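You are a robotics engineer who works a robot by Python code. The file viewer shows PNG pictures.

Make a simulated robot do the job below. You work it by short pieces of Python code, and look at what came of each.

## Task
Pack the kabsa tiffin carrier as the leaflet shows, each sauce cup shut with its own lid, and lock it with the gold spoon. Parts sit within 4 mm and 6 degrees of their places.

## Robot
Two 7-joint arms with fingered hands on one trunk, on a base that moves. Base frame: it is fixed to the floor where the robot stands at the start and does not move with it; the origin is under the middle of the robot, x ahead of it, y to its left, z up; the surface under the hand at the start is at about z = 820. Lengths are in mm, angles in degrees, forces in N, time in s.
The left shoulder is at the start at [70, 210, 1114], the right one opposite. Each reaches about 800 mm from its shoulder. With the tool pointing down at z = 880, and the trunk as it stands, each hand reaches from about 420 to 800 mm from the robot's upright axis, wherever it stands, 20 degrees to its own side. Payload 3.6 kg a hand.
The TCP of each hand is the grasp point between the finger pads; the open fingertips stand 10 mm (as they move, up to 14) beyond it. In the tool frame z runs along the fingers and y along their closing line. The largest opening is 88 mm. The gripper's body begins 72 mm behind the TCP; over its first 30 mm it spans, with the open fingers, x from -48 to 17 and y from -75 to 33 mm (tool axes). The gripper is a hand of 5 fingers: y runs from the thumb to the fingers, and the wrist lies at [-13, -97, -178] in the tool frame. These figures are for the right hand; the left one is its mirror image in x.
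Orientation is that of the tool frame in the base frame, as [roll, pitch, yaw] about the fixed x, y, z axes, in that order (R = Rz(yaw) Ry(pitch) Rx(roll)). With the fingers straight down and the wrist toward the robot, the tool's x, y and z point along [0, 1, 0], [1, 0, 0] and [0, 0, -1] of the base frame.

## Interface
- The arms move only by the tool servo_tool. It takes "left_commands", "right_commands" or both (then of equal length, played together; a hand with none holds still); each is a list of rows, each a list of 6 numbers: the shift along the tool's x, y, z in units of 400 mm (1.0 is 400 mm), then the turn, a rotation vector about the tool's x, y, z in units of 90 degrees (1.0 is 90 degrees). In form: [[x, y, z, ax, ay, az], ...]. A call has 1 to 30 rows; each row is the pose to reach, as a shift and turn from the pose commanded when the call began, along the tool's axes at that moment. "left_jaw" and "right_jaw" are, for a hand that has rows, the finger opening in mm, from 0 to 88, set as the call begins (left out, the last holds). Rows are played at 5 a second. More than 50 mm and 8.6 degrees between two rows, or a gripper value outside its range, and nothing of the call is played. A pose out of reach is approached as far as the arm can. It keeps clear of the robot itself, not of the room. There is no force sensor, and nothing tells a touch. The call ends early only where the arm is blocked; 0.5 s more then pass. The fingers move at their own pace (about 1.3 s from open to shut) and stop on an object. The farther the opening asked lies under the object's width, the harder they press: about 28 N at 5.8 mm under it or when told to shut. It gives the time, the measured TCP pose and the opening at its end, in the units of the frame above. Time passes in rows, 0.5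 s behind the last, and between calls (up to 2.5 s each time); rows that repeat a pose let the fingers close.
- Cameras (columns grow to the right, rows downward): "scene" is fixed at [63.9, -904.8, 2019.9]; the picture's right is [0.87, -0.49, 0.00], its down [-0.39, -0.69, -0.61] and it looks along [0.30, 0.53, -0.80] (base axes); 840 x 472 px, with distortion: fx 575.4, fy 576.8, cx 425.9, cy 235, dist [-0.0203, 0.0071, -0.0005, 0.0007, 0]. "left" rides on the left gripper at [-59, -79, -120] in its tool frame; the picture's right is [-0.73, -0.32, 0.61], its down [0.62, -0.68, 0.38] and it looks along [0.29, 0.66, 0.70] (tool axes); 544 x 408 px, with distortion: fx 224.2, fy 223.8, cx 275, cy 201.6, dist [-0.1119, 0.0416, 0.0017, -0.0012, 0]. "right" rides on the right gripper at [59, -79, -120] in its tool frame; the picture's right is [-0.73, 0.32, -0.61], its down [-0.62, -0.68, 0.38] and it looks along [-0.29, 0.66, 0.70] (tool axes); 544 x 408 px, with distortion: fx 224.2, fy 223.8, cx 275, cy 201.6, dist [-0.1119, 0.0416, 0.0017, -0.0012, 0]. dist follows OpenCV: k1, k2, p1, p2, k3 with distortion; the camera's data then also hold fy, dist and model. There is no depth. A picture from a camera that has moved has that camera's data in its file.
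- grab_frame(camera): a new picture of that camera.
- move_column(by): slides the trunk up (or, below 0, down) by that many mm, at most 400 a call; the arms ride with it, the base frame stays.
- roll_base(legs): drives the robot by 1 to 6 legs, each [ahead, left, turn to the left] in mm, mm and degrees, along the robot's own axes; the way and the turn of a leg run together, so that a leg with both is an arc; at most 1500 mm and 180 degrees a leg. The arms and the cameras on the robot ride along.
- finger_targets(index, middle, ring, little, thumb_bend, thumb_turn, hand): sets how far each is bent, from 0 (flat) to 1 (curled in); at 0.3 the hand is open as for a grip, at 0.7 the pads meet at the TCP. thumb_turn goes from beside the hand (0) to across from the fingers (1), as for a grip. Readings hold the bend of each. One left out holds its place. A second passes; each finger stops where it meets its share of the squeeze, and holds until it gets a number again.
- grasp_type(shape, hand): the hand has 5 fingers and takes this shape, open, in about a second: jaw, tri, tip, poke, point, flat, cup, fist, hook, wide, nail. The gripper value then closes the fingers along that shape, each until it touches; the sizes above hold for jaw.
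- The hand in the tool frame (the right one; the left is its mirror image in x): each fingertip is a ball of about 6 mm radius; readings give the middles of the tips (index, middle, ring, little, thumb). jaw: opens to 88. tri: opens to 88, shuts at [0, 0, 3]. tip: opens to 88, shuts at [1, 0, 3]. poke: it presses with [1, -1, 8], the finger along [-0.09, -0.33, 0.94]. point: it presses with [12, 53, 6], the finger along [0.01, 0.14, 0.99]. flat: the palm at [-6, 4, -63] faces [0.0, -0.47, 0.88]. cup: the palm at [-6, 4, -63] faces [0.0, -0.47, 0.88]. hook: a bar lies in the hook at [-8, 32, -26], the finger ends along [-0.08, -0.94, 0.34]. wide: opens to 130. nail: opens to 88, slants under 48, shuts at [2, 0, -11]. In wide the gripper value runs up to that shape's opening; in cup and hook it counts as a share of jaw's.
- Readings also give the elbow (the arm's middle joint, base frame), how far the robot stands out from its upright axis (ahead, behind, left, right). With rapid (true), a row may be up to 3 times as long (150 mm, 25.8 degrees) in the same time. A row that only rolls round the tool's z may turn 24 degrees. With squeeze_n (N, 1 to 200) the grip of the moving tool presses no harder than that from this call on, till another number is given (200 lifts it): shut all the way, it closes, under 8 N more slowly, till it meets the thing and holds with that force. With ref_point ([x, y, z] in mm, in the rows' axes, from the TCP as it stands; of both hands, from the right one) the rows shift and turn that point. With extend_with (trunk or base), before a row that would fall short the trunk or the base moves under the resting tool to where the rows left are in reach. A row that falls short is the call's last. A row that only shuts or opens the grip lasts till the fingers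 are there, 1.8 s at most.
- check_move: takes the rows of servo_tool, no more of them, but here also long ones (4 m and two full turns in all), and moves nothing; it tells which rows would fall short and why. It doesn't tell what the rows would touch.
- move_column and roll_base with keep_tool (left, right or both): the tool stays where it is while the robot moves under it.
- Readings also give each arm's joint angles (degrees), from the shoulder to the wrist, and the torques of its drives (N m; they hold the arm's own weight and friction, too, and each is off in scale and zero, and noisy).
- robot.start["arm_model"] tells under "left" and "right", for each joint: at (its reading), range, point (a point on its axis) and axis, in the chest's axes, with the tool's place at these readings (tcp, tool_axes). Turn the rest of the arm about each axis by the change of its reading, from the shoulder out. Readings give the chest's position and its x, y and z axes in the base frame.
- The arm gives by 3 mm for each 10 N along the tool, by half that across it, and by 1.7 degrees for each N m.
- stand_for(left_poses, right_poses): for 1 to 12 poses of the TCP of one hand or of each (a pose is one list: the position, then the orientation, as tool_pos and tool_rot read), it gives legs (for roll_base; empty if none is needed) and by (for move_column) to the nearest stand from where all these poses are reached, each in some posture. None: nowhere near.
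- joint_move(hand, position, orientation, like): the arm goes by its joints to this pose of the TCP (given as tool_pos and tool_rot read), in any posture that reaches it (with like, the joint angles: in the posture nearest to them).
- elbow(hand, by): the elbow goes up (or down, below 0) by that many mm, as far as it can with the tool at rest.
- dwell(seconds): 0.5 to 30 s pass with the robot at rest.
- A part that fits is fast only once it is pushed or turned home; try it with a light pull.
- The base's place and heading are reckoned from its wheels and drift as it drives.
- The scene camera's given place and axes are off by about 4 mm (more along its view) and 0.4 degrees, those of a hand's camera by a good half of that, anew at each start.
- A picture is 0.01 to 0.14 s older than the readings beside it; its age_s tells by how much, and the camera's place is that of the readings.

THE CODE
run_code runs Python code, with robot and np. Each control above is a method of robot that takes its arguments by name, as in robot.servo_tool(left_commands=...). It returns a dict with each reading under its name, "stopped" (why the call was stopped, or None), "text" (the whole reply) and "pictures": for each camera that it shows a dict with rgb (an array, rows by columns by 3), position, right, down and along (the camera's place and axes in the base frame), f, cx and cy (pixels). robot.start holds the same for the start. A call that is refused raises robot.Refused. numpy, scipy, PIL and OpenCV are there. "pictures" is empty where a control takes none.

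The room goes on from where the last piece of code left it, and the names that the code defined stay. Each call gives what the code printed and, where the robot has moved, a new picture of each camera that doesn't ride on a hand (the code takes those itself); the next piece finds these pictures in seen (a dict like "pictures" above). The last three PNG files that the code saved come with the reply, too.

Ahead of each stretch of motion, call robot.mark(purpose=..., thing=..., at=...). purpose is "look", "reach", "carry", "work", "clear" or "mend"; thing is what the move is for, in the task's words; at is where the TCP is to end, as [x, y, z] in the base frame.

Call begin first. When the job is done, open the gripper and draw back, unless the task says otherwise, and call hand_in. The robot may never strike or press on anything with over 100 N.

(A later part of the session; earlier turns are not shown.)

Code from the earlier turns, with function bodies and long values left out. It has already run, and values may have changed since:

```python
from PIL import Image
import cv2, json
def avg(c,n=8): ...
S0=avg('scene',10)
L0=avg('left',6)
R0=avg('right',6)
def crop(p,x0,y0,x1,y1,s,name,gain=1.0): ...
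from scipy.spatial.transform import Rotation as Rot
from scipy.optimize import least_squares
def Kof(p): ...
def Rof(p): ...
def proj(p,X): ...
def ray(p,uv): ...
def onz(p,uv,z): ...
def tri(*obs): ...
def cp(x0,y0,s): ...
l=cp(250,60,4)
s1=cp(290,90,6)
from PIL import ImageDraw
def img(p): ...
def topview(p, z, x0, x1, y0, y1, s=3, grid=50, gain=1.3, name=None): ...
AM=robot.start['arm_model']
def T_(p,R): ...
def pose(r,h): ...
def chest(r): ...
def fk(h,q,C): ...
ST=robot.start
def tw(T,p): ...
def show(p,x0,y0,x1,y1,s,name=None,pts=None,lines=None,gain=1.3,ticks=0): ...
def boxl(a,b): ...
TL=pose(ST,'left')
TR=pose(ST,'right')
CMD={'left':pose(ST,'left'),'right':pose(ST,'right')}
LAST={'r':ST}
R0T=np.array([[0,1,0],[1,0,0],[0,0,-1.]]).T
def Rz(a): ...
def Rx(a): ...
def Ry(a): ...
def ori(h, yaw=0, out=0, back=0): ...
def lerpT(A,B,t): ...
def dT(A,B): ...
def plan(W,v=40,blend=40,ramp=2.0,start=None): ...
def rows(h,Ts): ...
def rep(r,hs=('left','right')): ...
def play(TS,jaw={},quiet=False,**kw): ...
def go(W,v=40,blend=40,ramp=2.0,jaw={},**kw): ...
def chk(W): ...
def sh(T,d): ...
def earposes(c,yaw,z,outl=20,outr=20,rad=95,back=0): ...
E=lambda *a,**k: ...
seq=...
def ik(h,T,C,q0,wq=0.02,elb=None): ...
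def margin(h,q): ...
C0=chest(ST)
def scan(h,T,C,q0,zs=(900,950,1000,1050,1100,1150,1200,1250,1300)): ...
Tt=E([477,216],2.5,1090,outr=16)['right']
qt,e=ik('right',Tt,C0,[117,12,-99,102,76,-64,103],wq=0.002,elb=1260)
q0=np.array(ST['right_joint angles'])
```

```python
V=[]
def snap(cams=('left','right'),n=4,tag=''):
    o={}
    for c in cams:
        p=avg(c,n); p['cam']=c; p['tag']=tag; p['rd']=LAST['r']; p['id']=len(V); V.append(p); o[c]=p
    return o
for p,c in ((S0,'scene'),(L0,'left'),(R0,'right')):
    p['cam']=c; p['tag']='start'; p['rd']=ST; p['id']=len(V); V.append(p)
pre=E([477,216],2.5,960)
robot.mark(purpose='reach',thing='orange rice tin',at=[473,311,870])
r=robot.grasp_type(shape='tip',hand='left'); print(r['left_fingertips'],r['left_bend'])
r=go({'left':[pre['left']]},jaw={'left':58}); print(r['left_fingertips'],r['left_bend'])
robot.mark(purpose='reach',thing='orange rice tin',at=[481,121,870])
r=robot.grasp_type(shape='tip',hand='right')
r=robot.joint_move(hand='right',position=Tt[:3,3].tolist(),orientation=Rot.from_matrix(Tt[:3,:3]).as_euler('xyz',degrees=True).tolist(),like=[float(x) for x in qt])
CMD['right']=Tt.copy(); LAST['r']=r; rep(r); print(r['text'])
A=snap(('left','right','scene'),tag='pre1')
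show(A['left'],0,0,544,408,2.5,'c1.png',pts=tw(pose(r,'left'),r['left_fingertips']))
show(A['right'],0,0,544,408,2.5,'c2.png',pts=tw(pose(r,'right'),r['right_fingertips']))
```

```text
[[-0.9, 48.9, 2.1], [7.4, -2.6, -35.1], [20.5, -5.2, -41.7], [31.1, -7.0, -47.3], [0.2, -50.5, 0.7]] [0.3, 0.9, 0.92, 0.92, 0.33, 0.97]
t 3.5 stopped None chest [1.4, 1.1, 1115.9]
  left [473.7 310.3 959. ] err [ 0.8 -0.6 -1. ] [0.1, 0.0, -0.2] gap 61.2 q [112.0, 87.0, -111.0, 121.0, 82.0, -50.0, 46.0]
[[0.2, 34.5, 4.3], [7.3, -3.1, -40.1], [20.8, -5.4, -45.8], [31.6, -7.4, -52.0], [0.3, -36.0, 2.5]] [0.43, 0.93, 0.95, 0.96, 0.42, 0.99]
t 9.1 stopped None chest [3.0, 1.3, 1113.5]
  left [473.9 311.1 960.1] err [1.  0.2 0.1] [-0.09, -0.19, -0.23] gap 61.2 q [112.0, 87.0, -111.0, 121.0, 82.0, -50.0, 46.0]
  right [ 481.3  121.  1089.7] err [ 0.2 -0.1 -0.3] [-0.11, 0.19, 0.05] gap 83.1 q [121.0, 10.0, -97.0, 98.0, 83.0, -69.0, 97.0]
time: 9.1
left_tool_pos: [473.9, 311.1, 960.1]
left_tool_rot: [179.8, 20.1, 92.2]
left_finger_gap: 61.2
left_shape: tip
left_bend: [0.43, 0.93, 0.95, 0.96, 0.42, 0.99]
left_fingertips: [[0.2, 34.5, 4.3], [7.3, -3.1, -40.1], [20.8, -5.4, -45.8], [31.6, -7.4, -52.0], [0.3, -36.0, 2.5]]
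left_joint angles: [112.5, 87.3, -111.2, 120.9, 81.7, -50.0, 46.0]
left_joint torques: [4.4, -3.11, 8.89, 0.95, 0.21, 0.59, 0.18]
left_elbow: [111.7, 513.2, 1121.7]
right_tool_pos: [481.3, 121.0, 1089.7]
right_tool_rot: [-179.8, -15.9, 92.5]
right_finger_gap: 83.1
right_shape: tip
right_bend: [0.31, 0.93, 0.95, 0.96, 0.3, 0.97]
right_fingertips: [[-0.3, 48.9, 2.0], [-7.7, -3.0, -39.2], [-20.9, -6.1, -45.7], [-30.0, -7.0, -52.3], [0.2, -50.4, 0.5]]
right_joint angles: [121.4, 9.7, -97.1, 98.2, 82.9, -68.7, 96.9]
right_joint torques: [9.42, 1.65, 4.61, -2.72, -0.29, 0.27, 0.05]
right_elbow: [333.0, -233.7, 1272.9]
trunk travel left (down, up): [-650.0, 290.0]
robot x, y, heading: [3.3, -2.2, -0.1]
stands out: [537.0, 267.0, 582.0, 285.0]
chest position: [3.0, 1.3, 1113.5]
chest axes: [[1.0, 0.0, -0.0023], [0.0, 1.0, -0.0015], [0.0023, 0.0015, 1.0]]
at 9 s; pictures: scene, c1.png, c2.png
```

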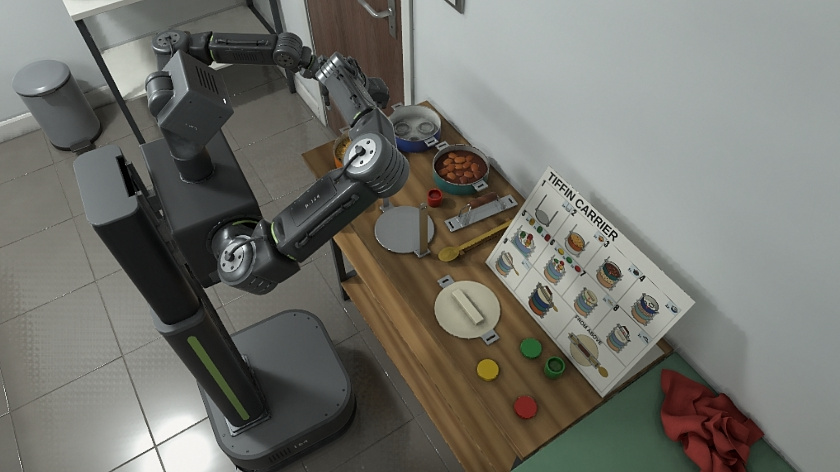

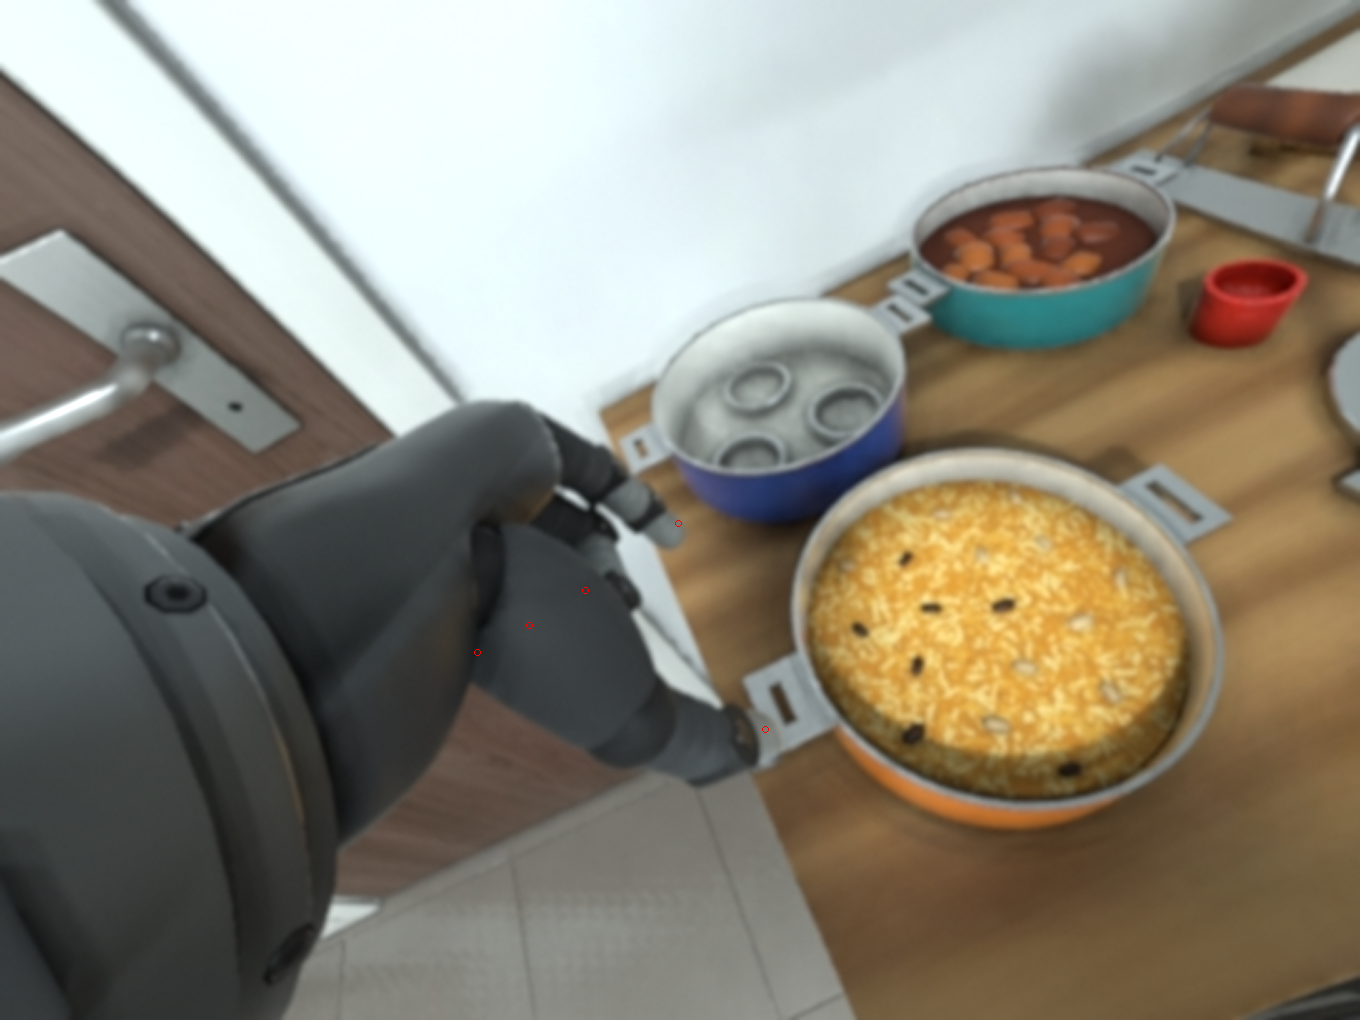

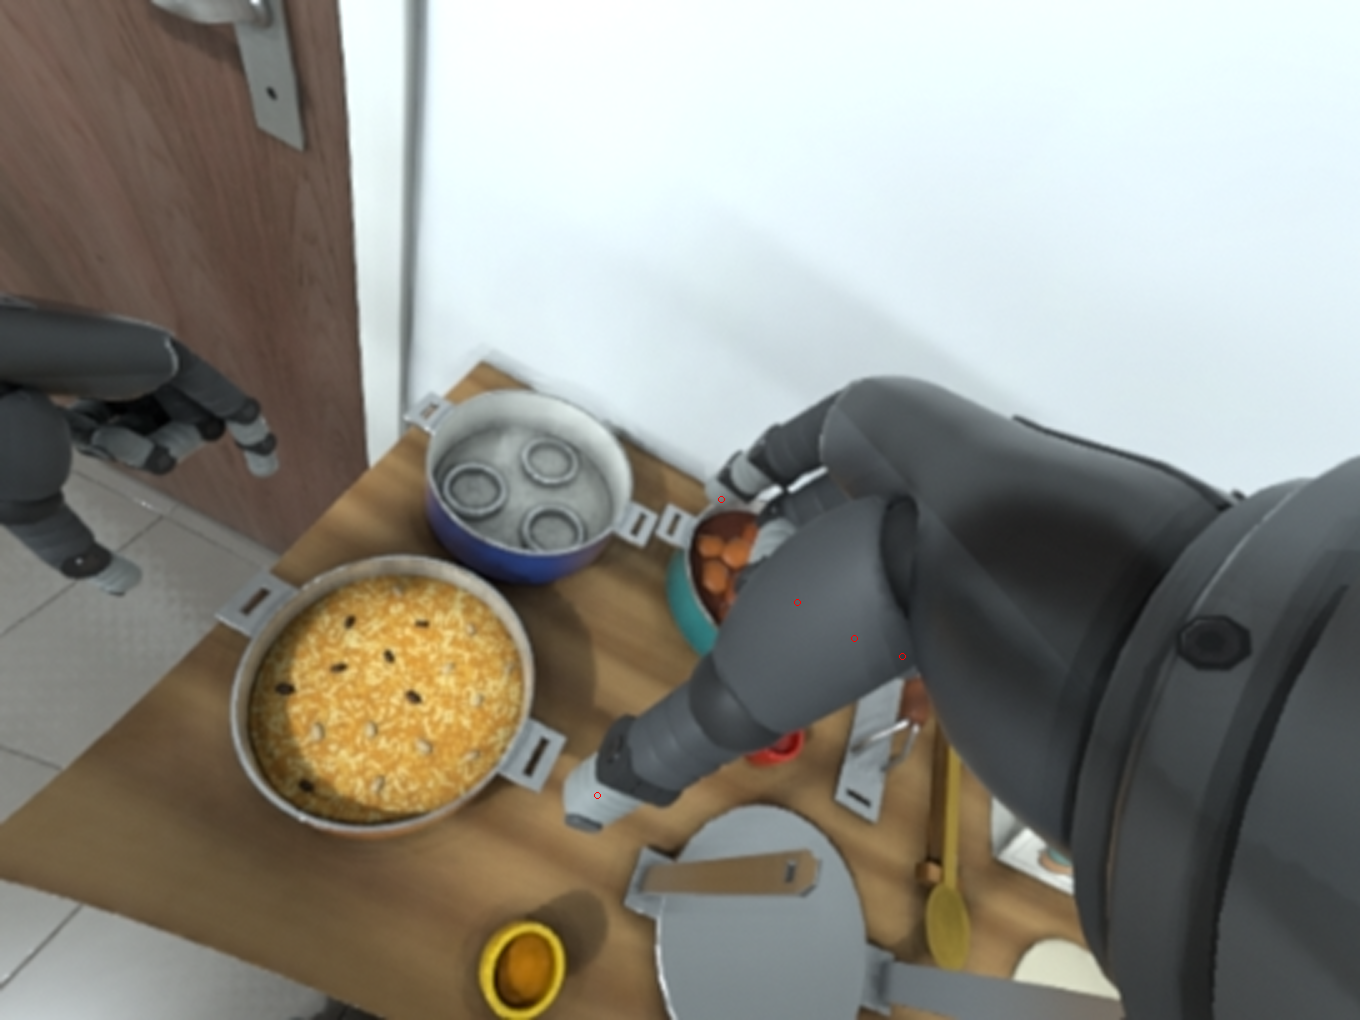

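```python
def tile(ims,name,cols=None):
    cols=cols or len(ims); w=max(i.width for i in ims); h=max(i.height for i in ims); rws=-(-len(ims)//cols)
    o=Image.new('RGB',(w*cols,h*rws))
    for k,i in enumerate(ims): o.paste(i,(w*(k%cols),h*(k//cols)))
    o.save(name)
def around(p,X,w,s,**k):
    u,v=proj(p,X)[0]; H_,W_=p['rgb'].shape[:2]
    x0=int(np.clip(u-w/2,0,W_-w)); y0=int(np.clip(v-w/2,0,H_-w)); im=show(p,x0,y0,x0+w,y0+w,s,**k)
    ImageDraw.Draw(im).text((3,3),f"v{p.get('id')} x0={x0} y0={y0} s={s}",fill=(255,255,0)); return im
tile([topview(p,870,x-30,x+30,y-30,y+30,7,grid=10) for p in (A['left'],A['right'],L0) for x,y in ((473,305),(481,128),(675,132))],'c1.png',3)
tile([around(A['right'],[459,26,950],110,8),around(A['right'],[480,311,965],110,8)],'c2.png')
tile([around(A['scene'],[460,-65,890],110,8),around(A['scene'],[660,-100,850],110,8)],'c3.png')
```

```text
at 9 s; pictures: c1.png, c2.png, c3.png
```

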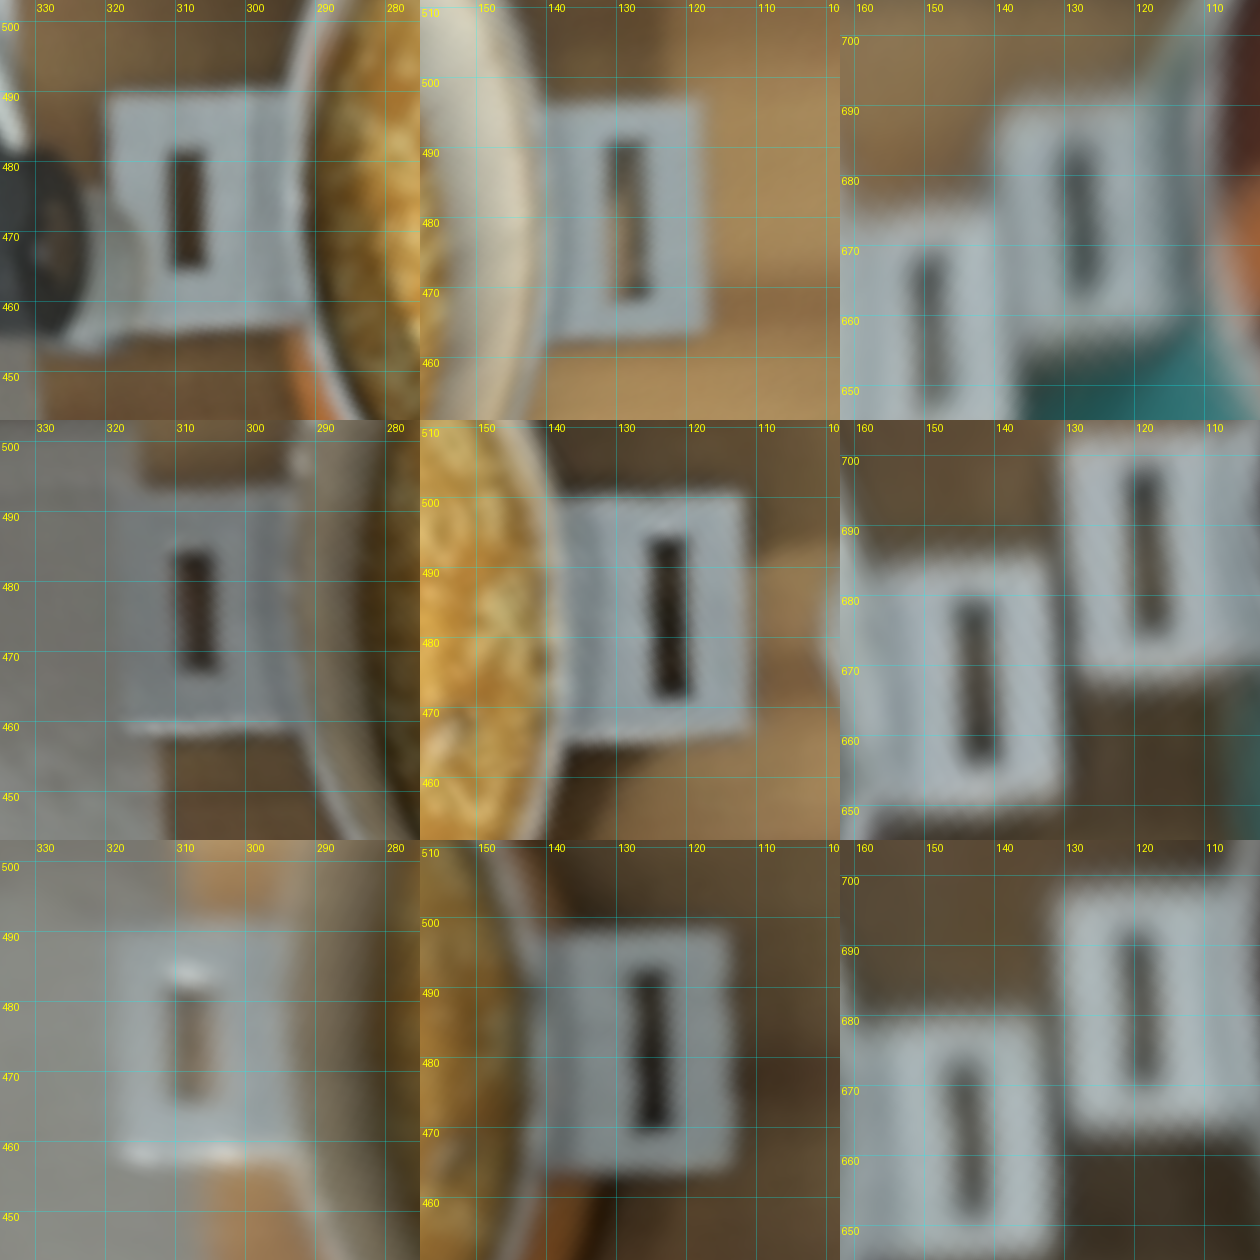

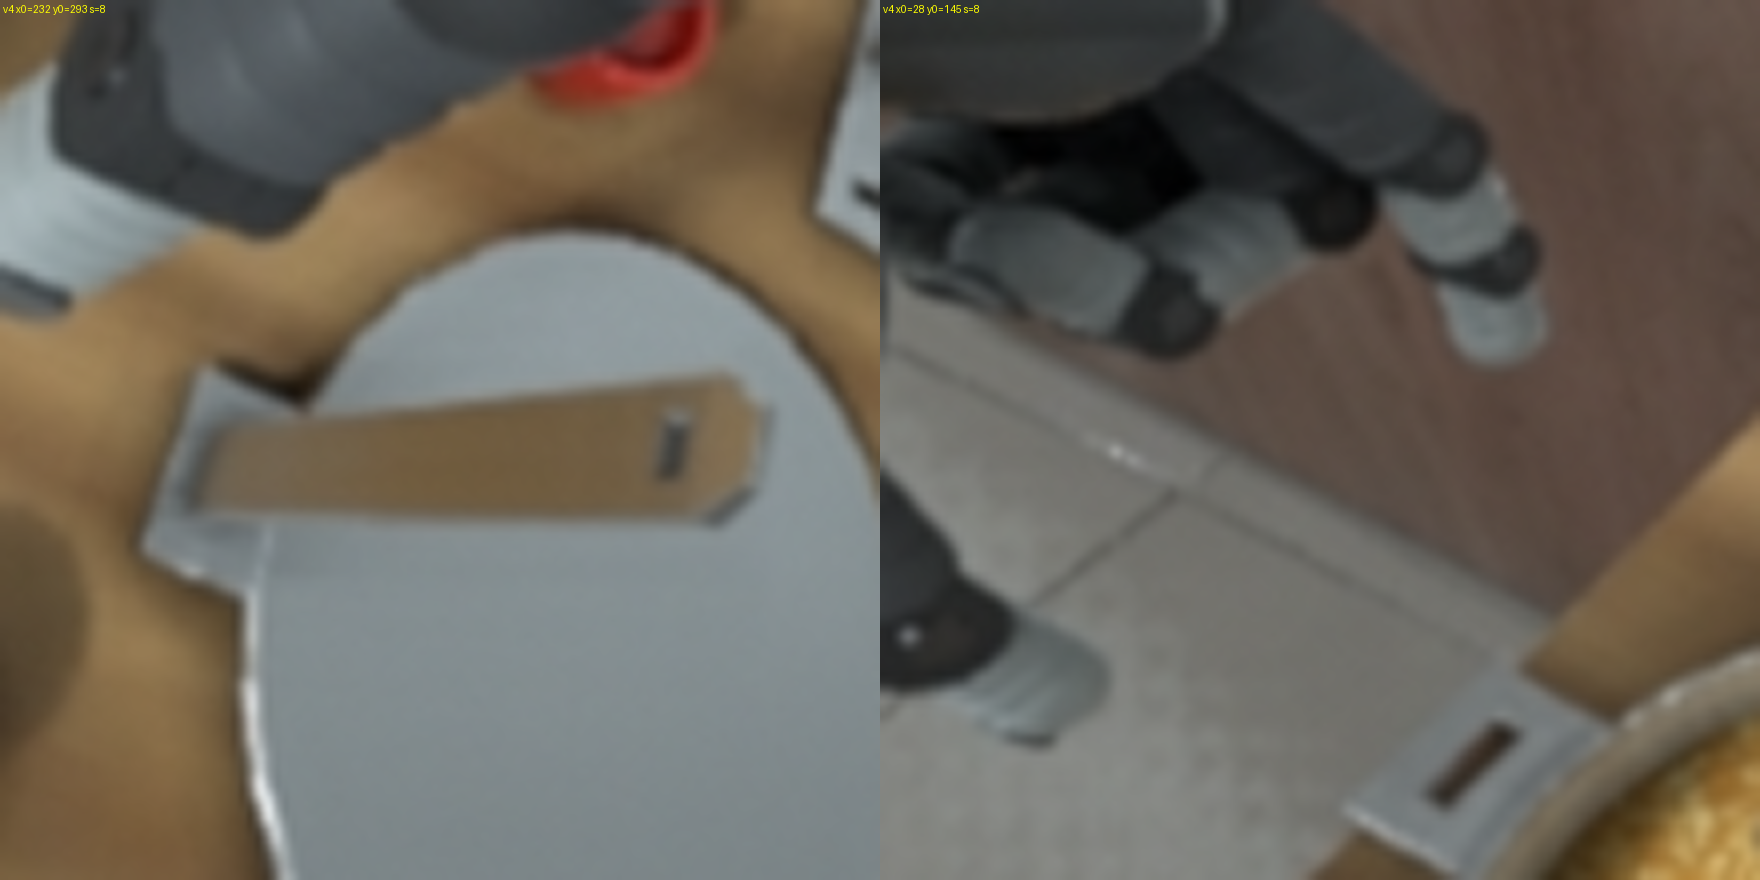

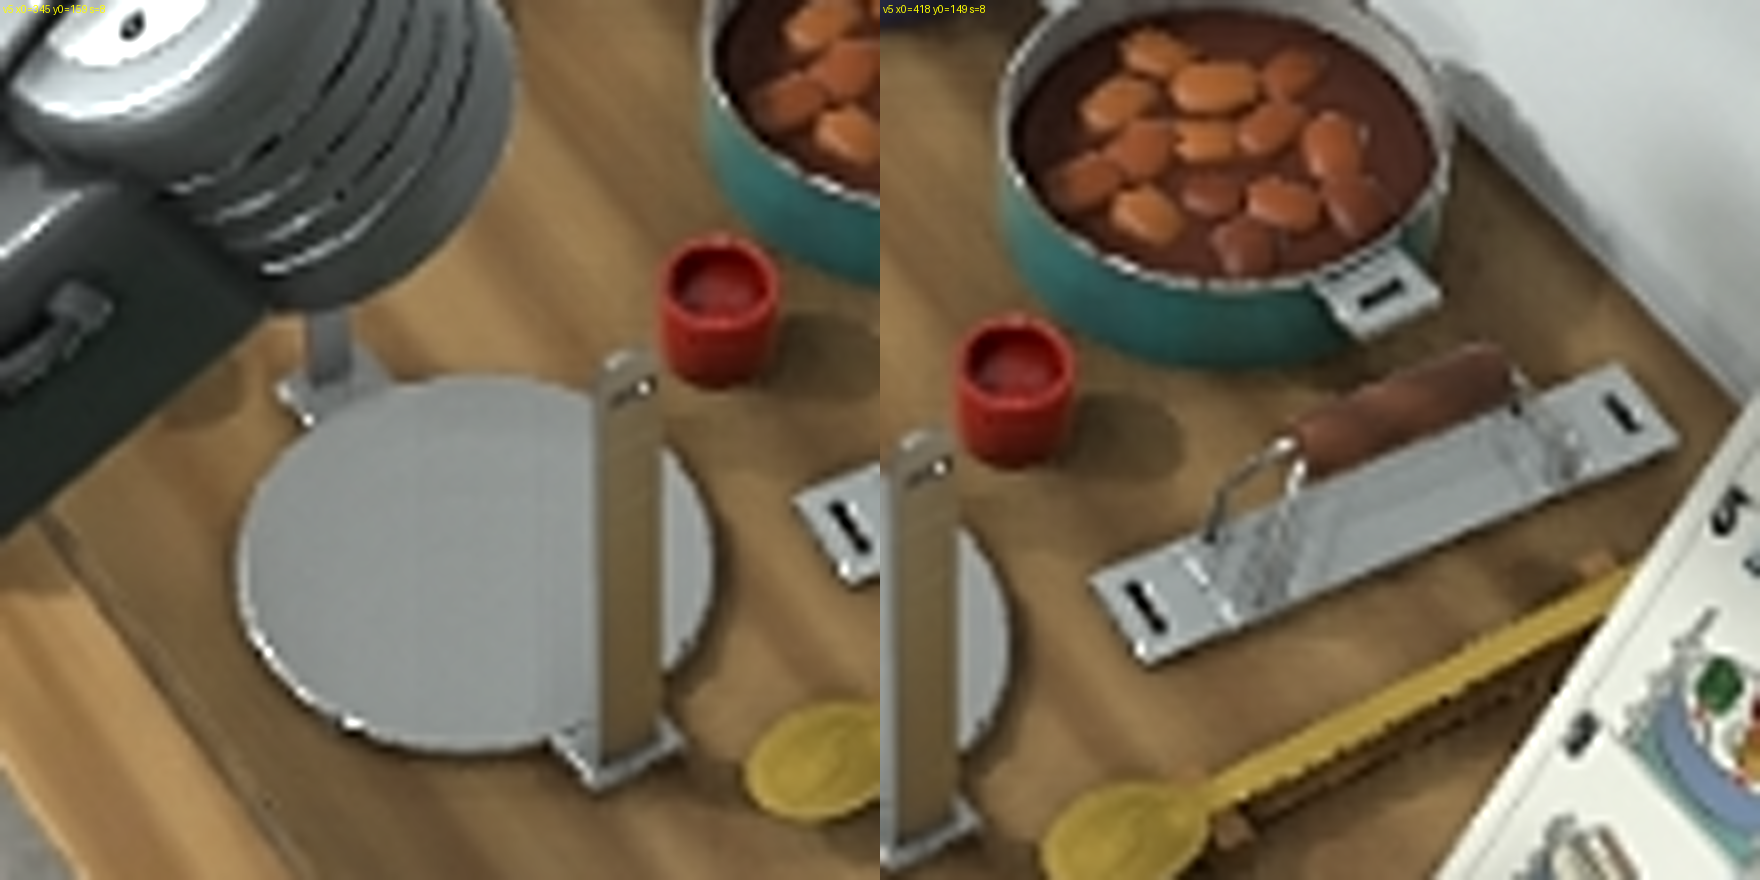

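```python
from scipy.ndimage import gaussian_filter, map_coordinates
CAL={c:np.zeros(6) for c in ('scene','left','right')}   # shift (cam axes), turn (deg, cam axes)
DV={}
def cal(p,c=None,dv=None):
    q=dict(p); c=CAL[p['cam']] if c is None else c
    d=DV.get(p.get('id'),np.zeros(6)) if dv is None else dv
    if 'raw' not in q: q['raw']=(p['position'].copy(),Rof(p))
    pos,R=q['raw']
    R2=Rot.from_rotvec(np.radians(c[3:]+d[3:])).as_matrix().T@R
    q['position']=pos+R.T@(c[:3]+d[:3]); q['right'],q['down'],q['along']=R2
    return q
def patch(p,X,a,b,w,h,s=6):
    # samples plane through X spanned by unit vectors a (rows), b (cols)
    i=np.arange(-w*s,w*s+1)/s; j=np.arange(-h*s,h*s+1)/s; I,J=np.meshgrid(i,j,indexing='ij')
    Pw=np.array(X,float)+I[...,None]*np.array(a)+J[...,None]*np.array(b)
    uv=proj(p,Pw.reshape(-1,3)).astype(np.float32)
    return cv2.remap(img(p),uv[:,0].reshape(I.shape),uv[:,1].reshape(I.shape),cv2.INTER_CUBIC),I,J
def slotfit(p,X,a,b,L,W=5.2,rng=7,ch=2,ret=False):
    s=6; m=3.5
    im,I,J=patch(p,X,a,b,L/2+m+rng,W/2+m+rng,s); g=im[...,ch]
    px=np.linalg.norm(np.array(X)-p['position'])/p['f']
    i=np.arange(-int((L/2+m)*s),int((L/2+m)*s)+1)/s; j=np.arange(-int((W/2+m)*s),int((W/2+m)*s)+1)/s
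    t=-np.outer(np.clip((L/2-abs(i))*s+.5,0,1),np.clip((W/2-abs(j))*s+.5,0,1)).astype(np.float32)
    t=gaussian_filter(t,px*s*.8)
    M=cv2.matchTemplate(np.ascontiguousarray(g),t,cv2.TM_CCOEFF_NORMED); k=np.unravel_index(M.argmax(),M.shape)
    o=np.array(k,float)
    for ax in (0,1):
        if 0<k[ax]<M.shape[ax]-1:
            e=np.eye(2,dtype=int)[ax]; y0,y1,y2=M[tuple(k-e)],M[k],M[tuple(k+e)]; o[ax]+=.5*(y0-y2)/(y0-2*y1+y2)
    di=I[0,0]+(o[0]+(t.shape[0]-1)/2)/s; dj=J[0,0]+(o[1]+(t.shape[1]-1)/2)/s
    Y=np.array(X,float)+di*np.array(a)+dj*np.array(b)
    return proj(p,Y)[0],float(M.max()),Y
def ax(yaw): return Rz(yaw)@[1,0,0],Rz(yaw)@[0,1,0]
FE={ # name: (X, yaw, L, W, views)
'oL':([474,308,870],2.5,17.5,5.2,[0,1,3,4]),'oR':([481,125.5,870],2.5,23,5.2,[0,1,3,4]),
'bR':([665,144,868],3.5,23,5.2,[0,1,3,4,5]),'bL':([654,327,868],3.5,17.5,5.2,[0,3,4,5]),
'tL':([686,121,866],3.5,23,5.2,[0,1,2,3,4,5]),'tR':([697,-61,866],3.5,17.5,5.2,[0,1,2,5]),
'hN':([580,-116,825],88,23,5.2,[0,1,2,4,5]),'hF':([764,-122,825],88,17.5,5.2,[0,1,2,5]),
'cL':([478.5,-259.5,827],4,17.5,5.2,[0,2,5]),'cR':([491,-442,827],4,23,5.2,[0,2,5]),
'r1':([515,222,862],0,5,5,[0,1,3,4]),'r2':([489,225,862],0,5,5,[0,1,3,4]),'r3':([477,199,862],0,5,5,[0,1,3,4]),'r4':([494,256,862],0,5,5,[0,1,3,4]),'r5':([446,258,862],0,5,5,[1,3,4]),'r6':([414,216,862],0,5,5,[1,3,4])}
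OBS=[]; PT={}
for n,(X,yaw,L,W_,vs) in FE.items():
    PT[n]=np.array(X,float); o=[]
    for v in vs:
        uv,sc,Y=slotfit(V[v],X,*ax(yaw),L,W_,rng=12 if n[0]!='r' else 8,ch=2 if n[0]!='r' else 0)
        o.append(f'v{v}:{sc:.2f}{Y[:2]-X[:2]}')
        if sc>.7: OBS.append((n,v,uv,.25 if n[0]!='r' else .5))
    print(n,*o)
```

```text
oL v0:0.98[3.4 6.4] v1:0.93[-0.5 -0.2] v3:0.99[-1.1  0.3] v4:0.99[ 1.7 -1.1]
oR v0:0.92[3.5 2.7] v1:0.99[-0.3 -0.6] v3:0.99[-1.6  2.7] v4:0.99[ 1.5 -3.2]
bR v0:0.96[5.3 5. ] v1:0.98[-1.5 -0.1] v3:0.97[-4.8  3.7] v4:0.99[ 3.9 -1.7] v5:0.93[4.7 5. ]
bL v0:0.94[3.6 6.6] v3:0.99[-5.1  0.2] v4:0.96[ 2.4 -0.2] v5:0.94[3.6 6.6]
tL v0:0.96[5.7 1.2] v1:0.98[-2.5 -1.5] v2:0.98[ 3.3 -2.9] v3:0.97[-7.2  3.6] v4:0.98[ 3.3 -3.3] v5:0.96[5.5 1.2]
tR v0:0.95[ 7.  -1.2] v1:0.99[-2.4  0.3] v2:0.99[ 4.2 -4.2] v5:0.95[ 6.9 -1.3]
hN v0:0.92[3.4 4.1] v1:0.99[-3.4  1.3] v2:0.98[ 1.6 -0.6] v4:0.99[ 1.7 -6. ] v5:0.92[3.4 4.2]
hF v0:0.89[4.1 2.8] v1:0.99[-4.8  0.8] v2:0.73[ 4.3 -2.1] v5:0.94[4.5 2.9]
cL v0:0.98[2.1 3. ] v2:0.99[0.2 0.2] v5:0.97[2.1 3. ]
cR v0:0.96[2.3 0.6] v2:0.99[ 0.1 -1.5] v5:0.96[2.3 0.6]
r1 v0:0.93[4.3 4.1] v1:0.95[1.1 3. ] v3:0.68[-2.4  8. ] v4:0.91[2.7 3. ]
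r2 v0:0.83[2.9 5. ] v1:0.92[0.6 3.2] v3:0.69[-3.3  8. ] v4:0.91[1.6 3.3]
r3 v0:0.93[2.3 3.7] v1:0.90[0.2 2.8] v3:0.70[-3.1  8. ] v4:0.86[1.2 2.7]
r4 v0:0.95[3.9 6.3] v1:0.96[1.  4.1] v3:0.58[-3.1  8. ] v4:0.93[2.  4.5]
r5 v1:0.65[-0.4  4.8] v3:0.54[-2.1  8. ] v4:0.69[0.3 4.8]
r6 v1:0.77[-1.3  3. ] v3:0.64[-2.1  8. ] v4:0.82[-0.5  2.7]
at 9 s; pictures: none, as the robot has not moved
```

```python
from scipy.sparse import lil_matrix
TIP=[]  # (view, hand, tipindex, uv, sigma)
def ba(extra=None,verbose=True):
    names=sorted({o[0] for o in OBS}); vs=sorted({o[1] for o in OBS if V[o[1]]['cam']!='scene'})
    cams=['scene','left','right']; allv=sorted({o[1] for o in OBS})
    x0=np.r_[np.concatenate([CAL[c] for c in cams]),np.concatenate([DV.get(v,np.zeros(6)) for v in vs]),np.concatenate([PT[n] for n in names])]
    nv=18+6*len(vs); byv={v:[o for o in OBS if o[1]==v] for v in allv}; ix={n:i for i,n in enumerate(names)}
    def f(x,det=False):
        Pn=x[nv:].reshape(-1,3); res=[]; D={}
        for v in allv:
            c=x[6*cams.index(V[v]['cam']):][:6]; d=x[18+6*vs.index(v):][:6] if v in vs else np.zeros(6)
            q=cal(V[v],c,d); ob=byv[v]
            e=proj(q,Pn[[ix[o[0]] for o in ob]])-np.array([o[2] for o in ob]); D[v]=[(o[0],ee) for o,ee in zip(ob,e)]
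            res.append((e/np.array([o[3] for o in ob])[:,None]).ravel())
        if det: return D
        res.append(x[:6]/[3,3,5,.3,.3,.3]); res.append(x[6:18]/np.tile([1.6,1.6,2.5,.2,.2,.2],2)); res.append(x[18:nv]/np.tile([.25,.25,.25,.06,.06,.06],len(vs)))
        if extra: res.append(np.array(extra({n:Pn[ix[n]] for n in names})))
        return np.concatenate(res)
    s=least_squares(f,x0,loss='soft_l1',f_scale=2.0); x=s.x
    for i,c in enumerate(cams): CAL[c]=x[6*i:6*i+6].copy()
    for i,v in enumerate(vs): DV[v]=x[18+6*i:24+6*i].copy()
    for n in names: PT[n]=x[nv+3*ix[n]:][:3].copy()
    if verbose:
        cov=np.sqrt(np.diag(np.linalg.pinv(s.jac.T@s.jac)))
        for i,c in enumerate(cams): print(c,np.round(CAL[c],2).tolist(),'+-',np.round(cov[6*i:6*i+6],2).tolist())
        for n in names: print(n,PT[n],'+-',np.round(cov[nv+3*ix[n]:][:3],1),end=' | ')
        print()
        for v,D in f(x,True).items(): print('v',v,'rms %.2f'%np.sqrt(np.mean([e@e for _,e in D])),[(n,np.round(e,1).tolist()) for n,e in D if np.hypot(*e)>.7],np.round(DV.get(v,np.zeros(6)),2).tolist())
def extra(P):
    e=[]
    for a,b in (('oL','oR'),('tL','tR'),('bL','bR'),('cL','cR'),('hN','hF')):
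        e.append((P[a][2]-P[b][2])/.2)
        if a!='oL': e.append((np.linalg.norm(P[a]-P[b])-np.linalg.norm(P['oL']-P['oR']))/.15)
    return e
OBS=[o for o in OBS if o[0][0]!='r']
ba(extra)
print(np.linalg.norm(PT['oL']-PT['oR']))
def cv(v): return cal(V[v])
```

```text
scene [-1.51, 1.21, 3.32, -0.15, 0.06, 0.05] +- [2.54, 2.59, 2.8, 0.1, 0.1, 0.1]
left [-0.44, -1.07, -1.07, 0.18, -0.02, -0.26] +- [1.15, 1.27, 1.61, 0.12, 0.13, 0.1]
right [-1.16, 0.71, 3.06, -0.09, -0.15, -0.04] +- [1.18, 1.19, 1.55, 0.12, 0.12, 0.09]
bL [655.4 327.5 865.3] +- [1.8 1.3 1.5] | bR [668.  143.5 865.3] +- [1.8 1.2 1.5] | cL [ 478.7 -259.6  823.8] +- [1.7 1.2 1.6] | cR [ 491.3 -443.6  823.8] +- [1.8 1.3 1.6] | hF [ 764.1 -125.   825.1] +- [1.9 1.2 1.5] | hN [ 579.9 -117.9  825.2] +- [1.7 1.1 1.5] | oL [475.3 307.8 867.3] +- [1.7 1.2 1.4] | oR [482.7 123.5 867.3] +- [1.6 1.1 1.4] | tL [689.9 118.7 861.4] +- [1.8 1.2 1.5] | tR [702.  -65.2 861.4] +- [1.8 1.1 1.5] | 
v 0 rms 0.11 [] [0.0, 0.0, 0.0, 0.0, 0.0, 0.0]
v 1 rms 0.15 [] [-0.04, -0.0, 0.0, 0.01, -0.01, -0.02]
v 2 rms 0.10 [] [0.03, 0.03, 0.03, -0.01, 0.01, -0.02]
v 3 rms 0.09 [] [0.03, -0.02, -0.01, -0.0, 0.01, -0.0]
v 4 rms 0.11 [] [-0.06, -0.01, -0.01, -0.0, -0.02, 0.01]
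v 5 rms 0.12 [] [0.0, 0.0, 0.0, 0.0, 0.0, 0.0]
184.4092036155506
at 9 s; pictures: none, as the robot has not moved
```

```python
def circ(c,r,a=(1,0,0),b=(0,1,0),n=48):
    t=np.linspace(0,2*np.pi,n+1); return np.array(c,float)+r*(np.outer(np.cos(t),a)+np.outer(np.sin(t),b))
def sph(p,c,r):
    d=np.array(c)-p['position']; d/=np.linalg.norm(d); a=np.cross(d,[0,0,1.]); a/=np.linalg.norm(a); return circ(c,r,a,np.cross(d,a),24)
def tips(r,h): return tw(pose(r,h),r[h+'_fingertips'])
rd=V[4]['rd']; ims=[]
for v,h in ((4,'left'),(3,'left'),(4,'right')):
    p=cv(v); tp=tips(rd,h)
    ims.append(around(p,tp[[0,4]].mean(0),130,5,lines=[sph(p,t,6) for t in tp[[0,4]]],gain=1.6))
for v,h in ((0,'left'),(0,'right')):
    p=cv(v); tp=tips(ST,h); ims.append(around(p,tp[[0,4]].mean(0),65,10,lines=[sph(p,t,6) for t in tp],gain=2))
p=cv(2); tp=tips(ST,'right'); ims.append(around(p,tp[[0,4]].mean(0),162,4,lines=[sph(p,t,6) for t in tp],gain=1.6))
tile(ims,'c1.png',3)
a=cp(232,293,8); b=cp(345,159,8)
print('L hole',tri((cv(4),a(674,447)),(cv(1),l(998,812)),(cv(0),s1(556,420))))
print('R hole',tri((cv(2),cp(0,0,5)(432,1050)),(cv(5),b(630,392))))
topview(cv(5),825,350,580,-200,70,4,grid=20,name='c2.png')
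```

```text
L hole (array([ 459.7,   23.2, 1001.3]), array([0.7, 1.5, 1.1]))
R hole (array([ 471.4, -164.4, 1006.7]), array([0.4, 0.4]))
at 9 s; pictures: c1.png, c2.png
```

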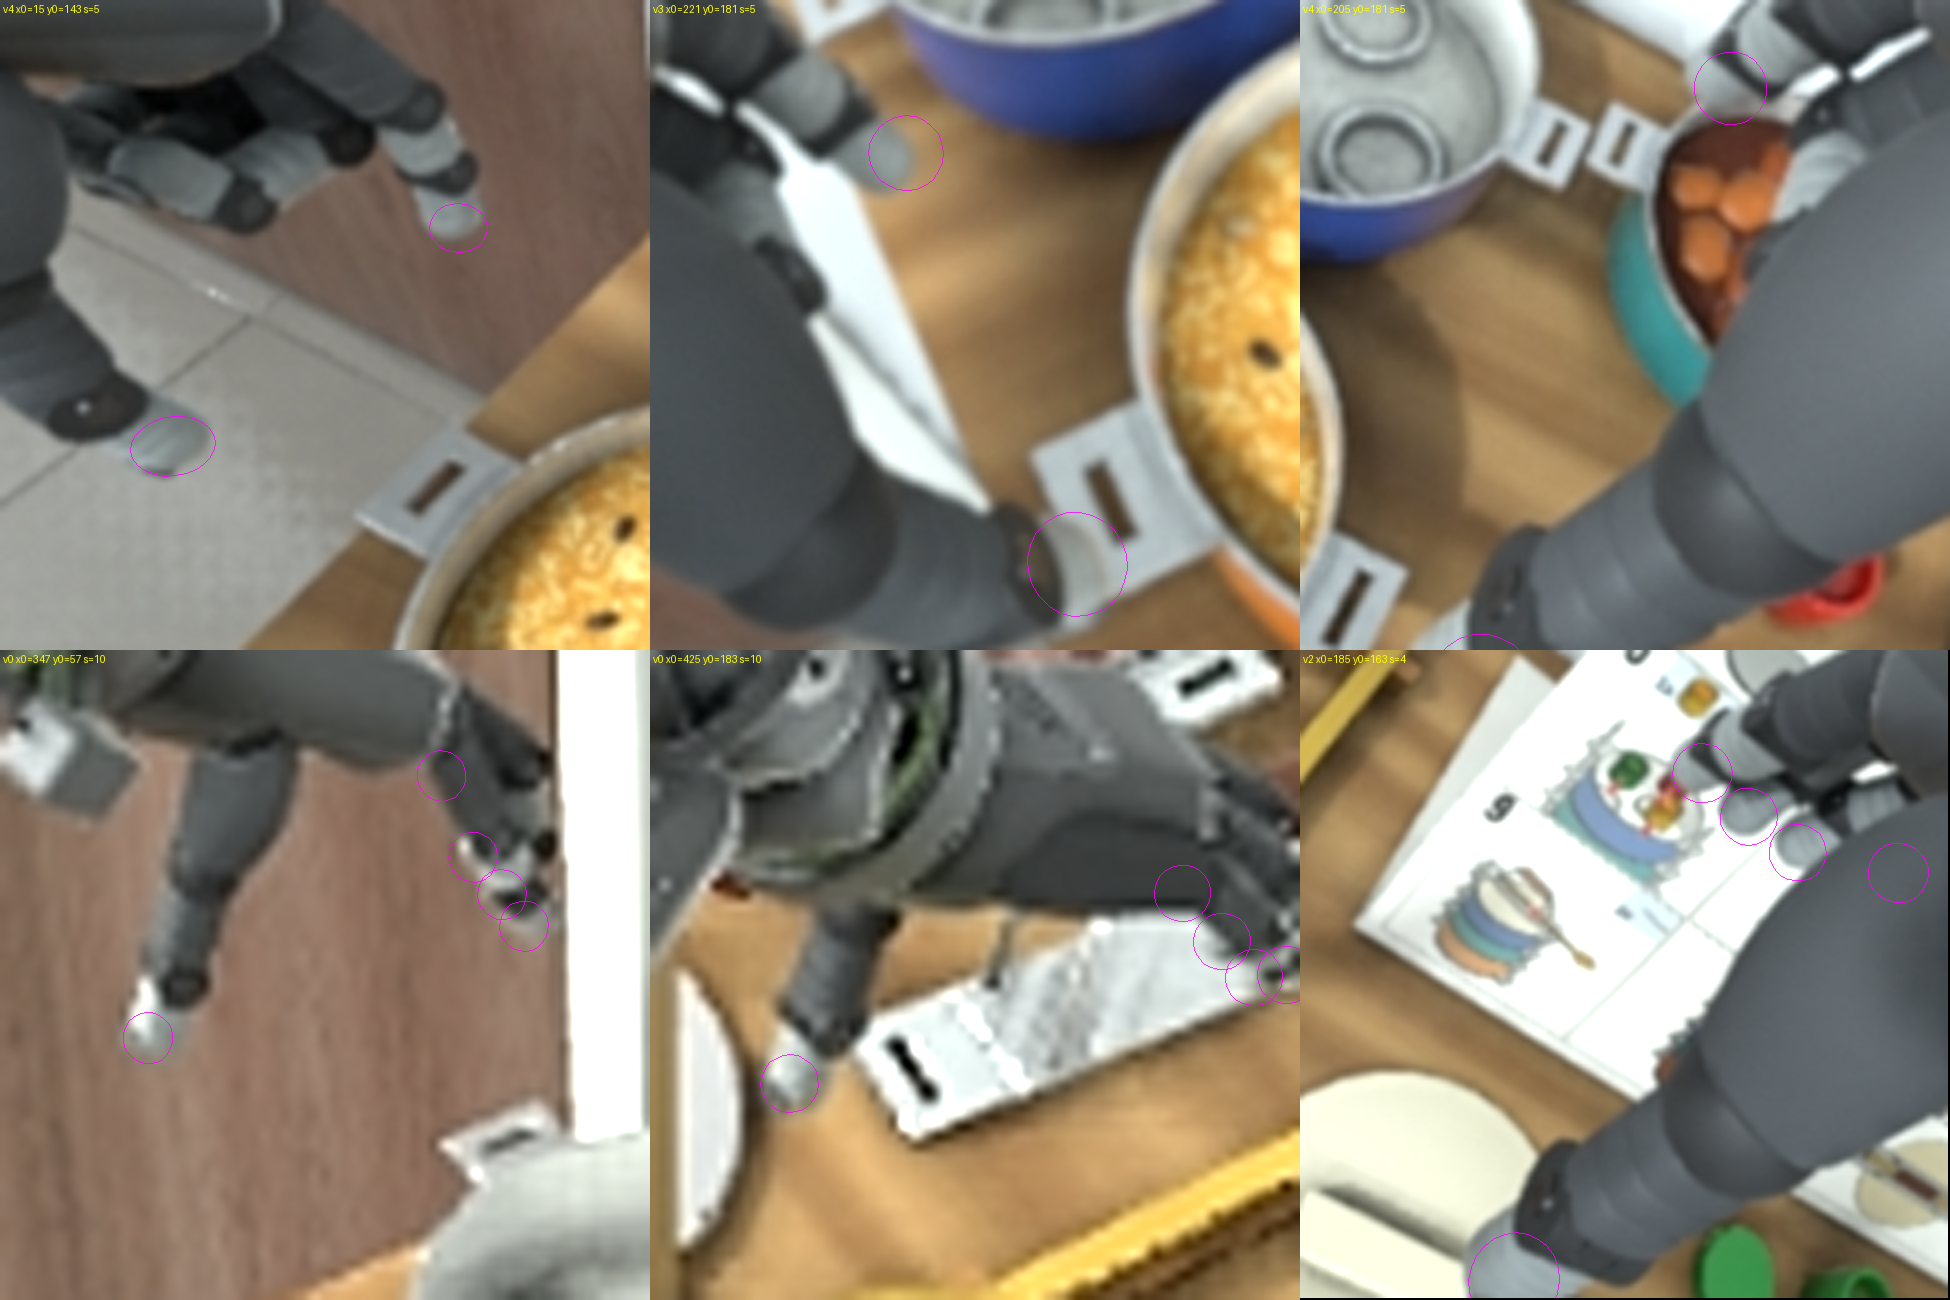

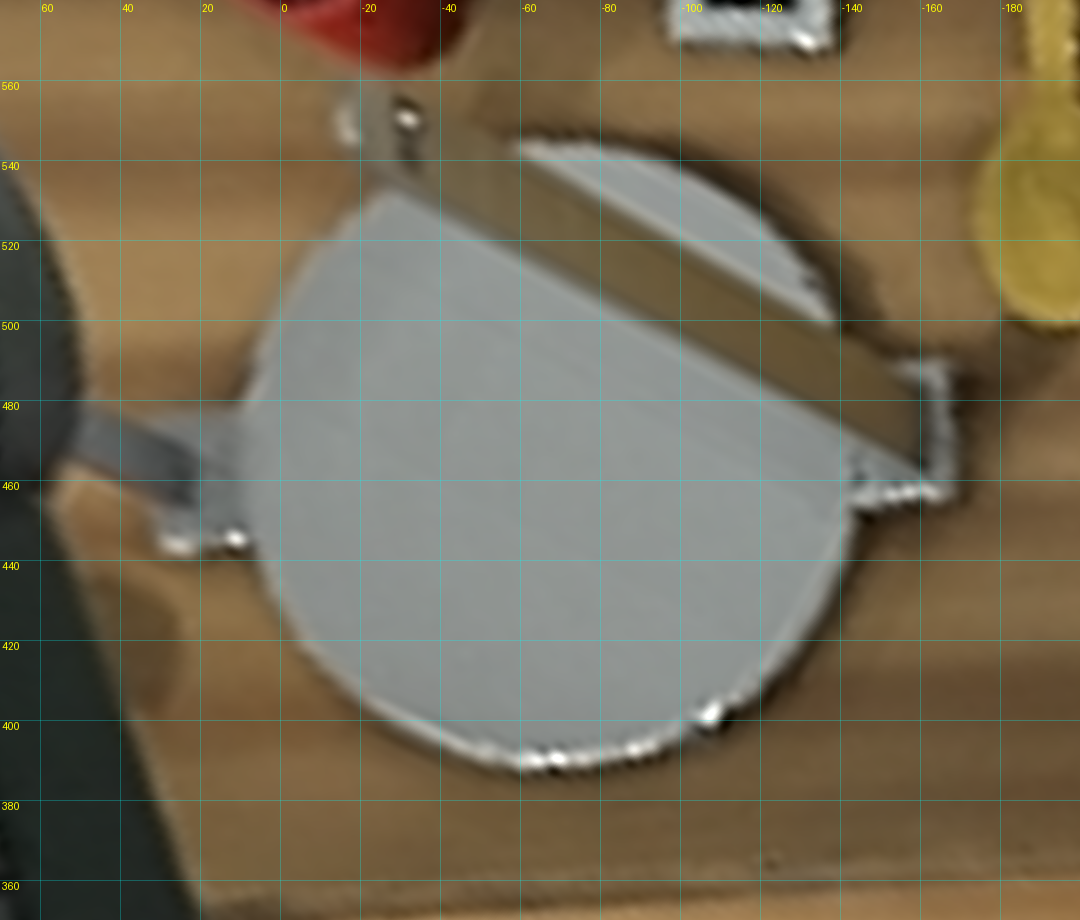

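```python
def sd_cyl(P,a,b,r):
    a=np.array(a,float); b=np.array(b,float); L=np.linalg.norm(b-a); u=(b-a)/L
    s=(P-a)@u; rr=np.linalg.norm(P-a-np.outer(s,u),axis=1)
    dx=rr-r; dy=np.abs(s-L/2)-L/2
    return np.minimum(np.maximum(dx,dy),0)+np.hypot(np.maximum(dx,0),np.maximum(dy,0))
def sd_cap(P,a,b,r):
    a=np.array(a,float); b=np.array(b,float); u=b-a; t=np.clip((P-a)@u/(u@u+1e-9),0,1)
    return np.linalg.norm(P-a-np.outer(t,u),axis=1)-r
def sd_box(P,c,R,hs):
    q=np.abs((P-c)@R)-hs; return np.linalg.norm(np.maximum(q,0),axis=1)+np.minimum(q.max(1),0)
WR=np.array([-12.6,-96.9,-177.8]); HA=np.array([0,.6,.8])
def handdist(h,T,P):
    Q=(P-T[:3,3])@T[:3,:3]
    if h=='left': Q=Q*[-1,1,1]
    u=np.array([0,.88,.47]); Rp=np.array([[1,0,0],u,np.cross([1,0,0],u)]).T
    return {'wrist':(np.linalg.norm(Q-WR,axis=1)-58).min(),'flange':sd_cyl(Q,WR+35*HA,WR+78*HA,37).min(),
            'palm':sd_box(Q,np.array([-15,-14,-90]),Rp,np.array([33,48,17])).min(),'cam':(np.linalg.norm(Q-(np.array([59,-79,-120])-12*np.array([-.29,.66,.7])),axis=1)-22).min()}
def upr(c,w,yaw=4,z0=825,z1=1016):
    a,b=ax(yaw); return np.array([np.r_[c,z]+i*a+j*b for z in np.arange(z0,z1+1,3) for i in np.linspace(-w/2,w/2,5) for j in (-1.7,1.7)])
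UL=upr([459.7,23.5],16); UR=upr([472,-160.5],22)
for out in (18,22,25,28):
    for back in (0,6,10):
        a=handdist('right',T_([482.8,121,867.3],ori('right',2.3,out,back)),UL); b=handdist('right',T_([472.2,-163,872],ori('right',4,out,back)),UR)
        print(out,back,'pick',{k:round(v) for k,v in a.items()},'place',{k:round(v) for k,v in b.items()})
u=np.array([0,.88,.47]); Rp=np.array([[1,0,0],u,np.cross([1,0,0],u)]).T
def handlines(h,T):
    m=[-1,1,1] if h=='left' else [1,1,1]
    L=[b@Rp.T+[-15,-14,-90] for b in boxl([-33,-48,-17],[33,48,17])]+[circ(WR+s*HA,37,[1,0,0],[0,.8,-.6]) for s in (35,78)]
    return [tw(T,x*m) for x in L]
tile([show(cv(0),290,0,430,110,7,lines=handlines('left',TL)+[sph(cv(0),tw(TL,WR*[-1,1,1])[0],58)],gain=2.2),show(cv(0),380,145,520,255,7,lines=handlines('right',TR),gain=2.2)],'c1.png')
```

```text
18 0 pick {'wrist': 12, 'flange': 13, 'palm': 12, 'cam': 104} place {'wrist': 54, 'flange': 32, 'palm': 2, 'cam': 55}
18 6 pick {'wrist': 26, 'flange': 17, 'palm': 14, 'cam': 110} place {'wrist': 66, 'flange': 42, 'palm': 1, 'cam': 70}
18 10 pick {'wrist': 35, 'flange': 22, 'palm': 15, 'cam': 115} place {'wrist': 74, 'flange': 49, 'palm': 0, 'cam': 78}
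22 0 pick {'wrist': 7, 'flange': 6, 'palm': 5, 'cam': 95} place {'wrist': 60, 'flange': 39, 'palm': 6, 'cam': 54}
22 6 pick {'wrist': 22, 'flange': 11, 'palm': 7, 'cam': 102} place {'wrist': 71, 'flange': 48, 'palm': 4, 'cam': 68}
22 10 pick {'wrist': 32, 'flange': 16, 'palm': 8, 'cam': 107} place {'wrist': 79, 'flange': 54, 'palm': 4, 'cam': 77}
25 0 pick {'wrist': 5, 'flange': 1, 'palm': 1, 'cam': 88} place {'wrist': 65, 'flange': 44, 'palm': 9, 'cam': 54}
25 6 pick {'wrist': 20, 'flange': 6, 'palm': 3, 'cam': 96} place {'wrist': 76, 'flange': 52, 'palm': 7, 'cam': 68}
25 10 pick {'wrist': 30, 'flange': 12, 'palm': 4, 'cam': 101} place {'wrist': 84, 'flange': 58, 'palm': 7, 'cam': 77}
28 0 pick {'wrist': 4, 'flange': -4, 'palm': -2, 'cam': 82} place {'wrist': 71, 'flange': 49, 'palm': 11, 'cam': 54}
28 6 pick {'wrist': 19, 'flange': 3, 'palm': -1, 'cam': 90} place {'wrist': 81, 'flange': 56, 'palm': 10, 'cam': 69}
28 10 pick {'wrist': 29, 'flange': 8, 'palm': 0, 'cam': 95} place {'wrist': 88, 'flange': 62, 'palm': 9, 'cam': 78}
at 9 s; pictures: c1.png
```

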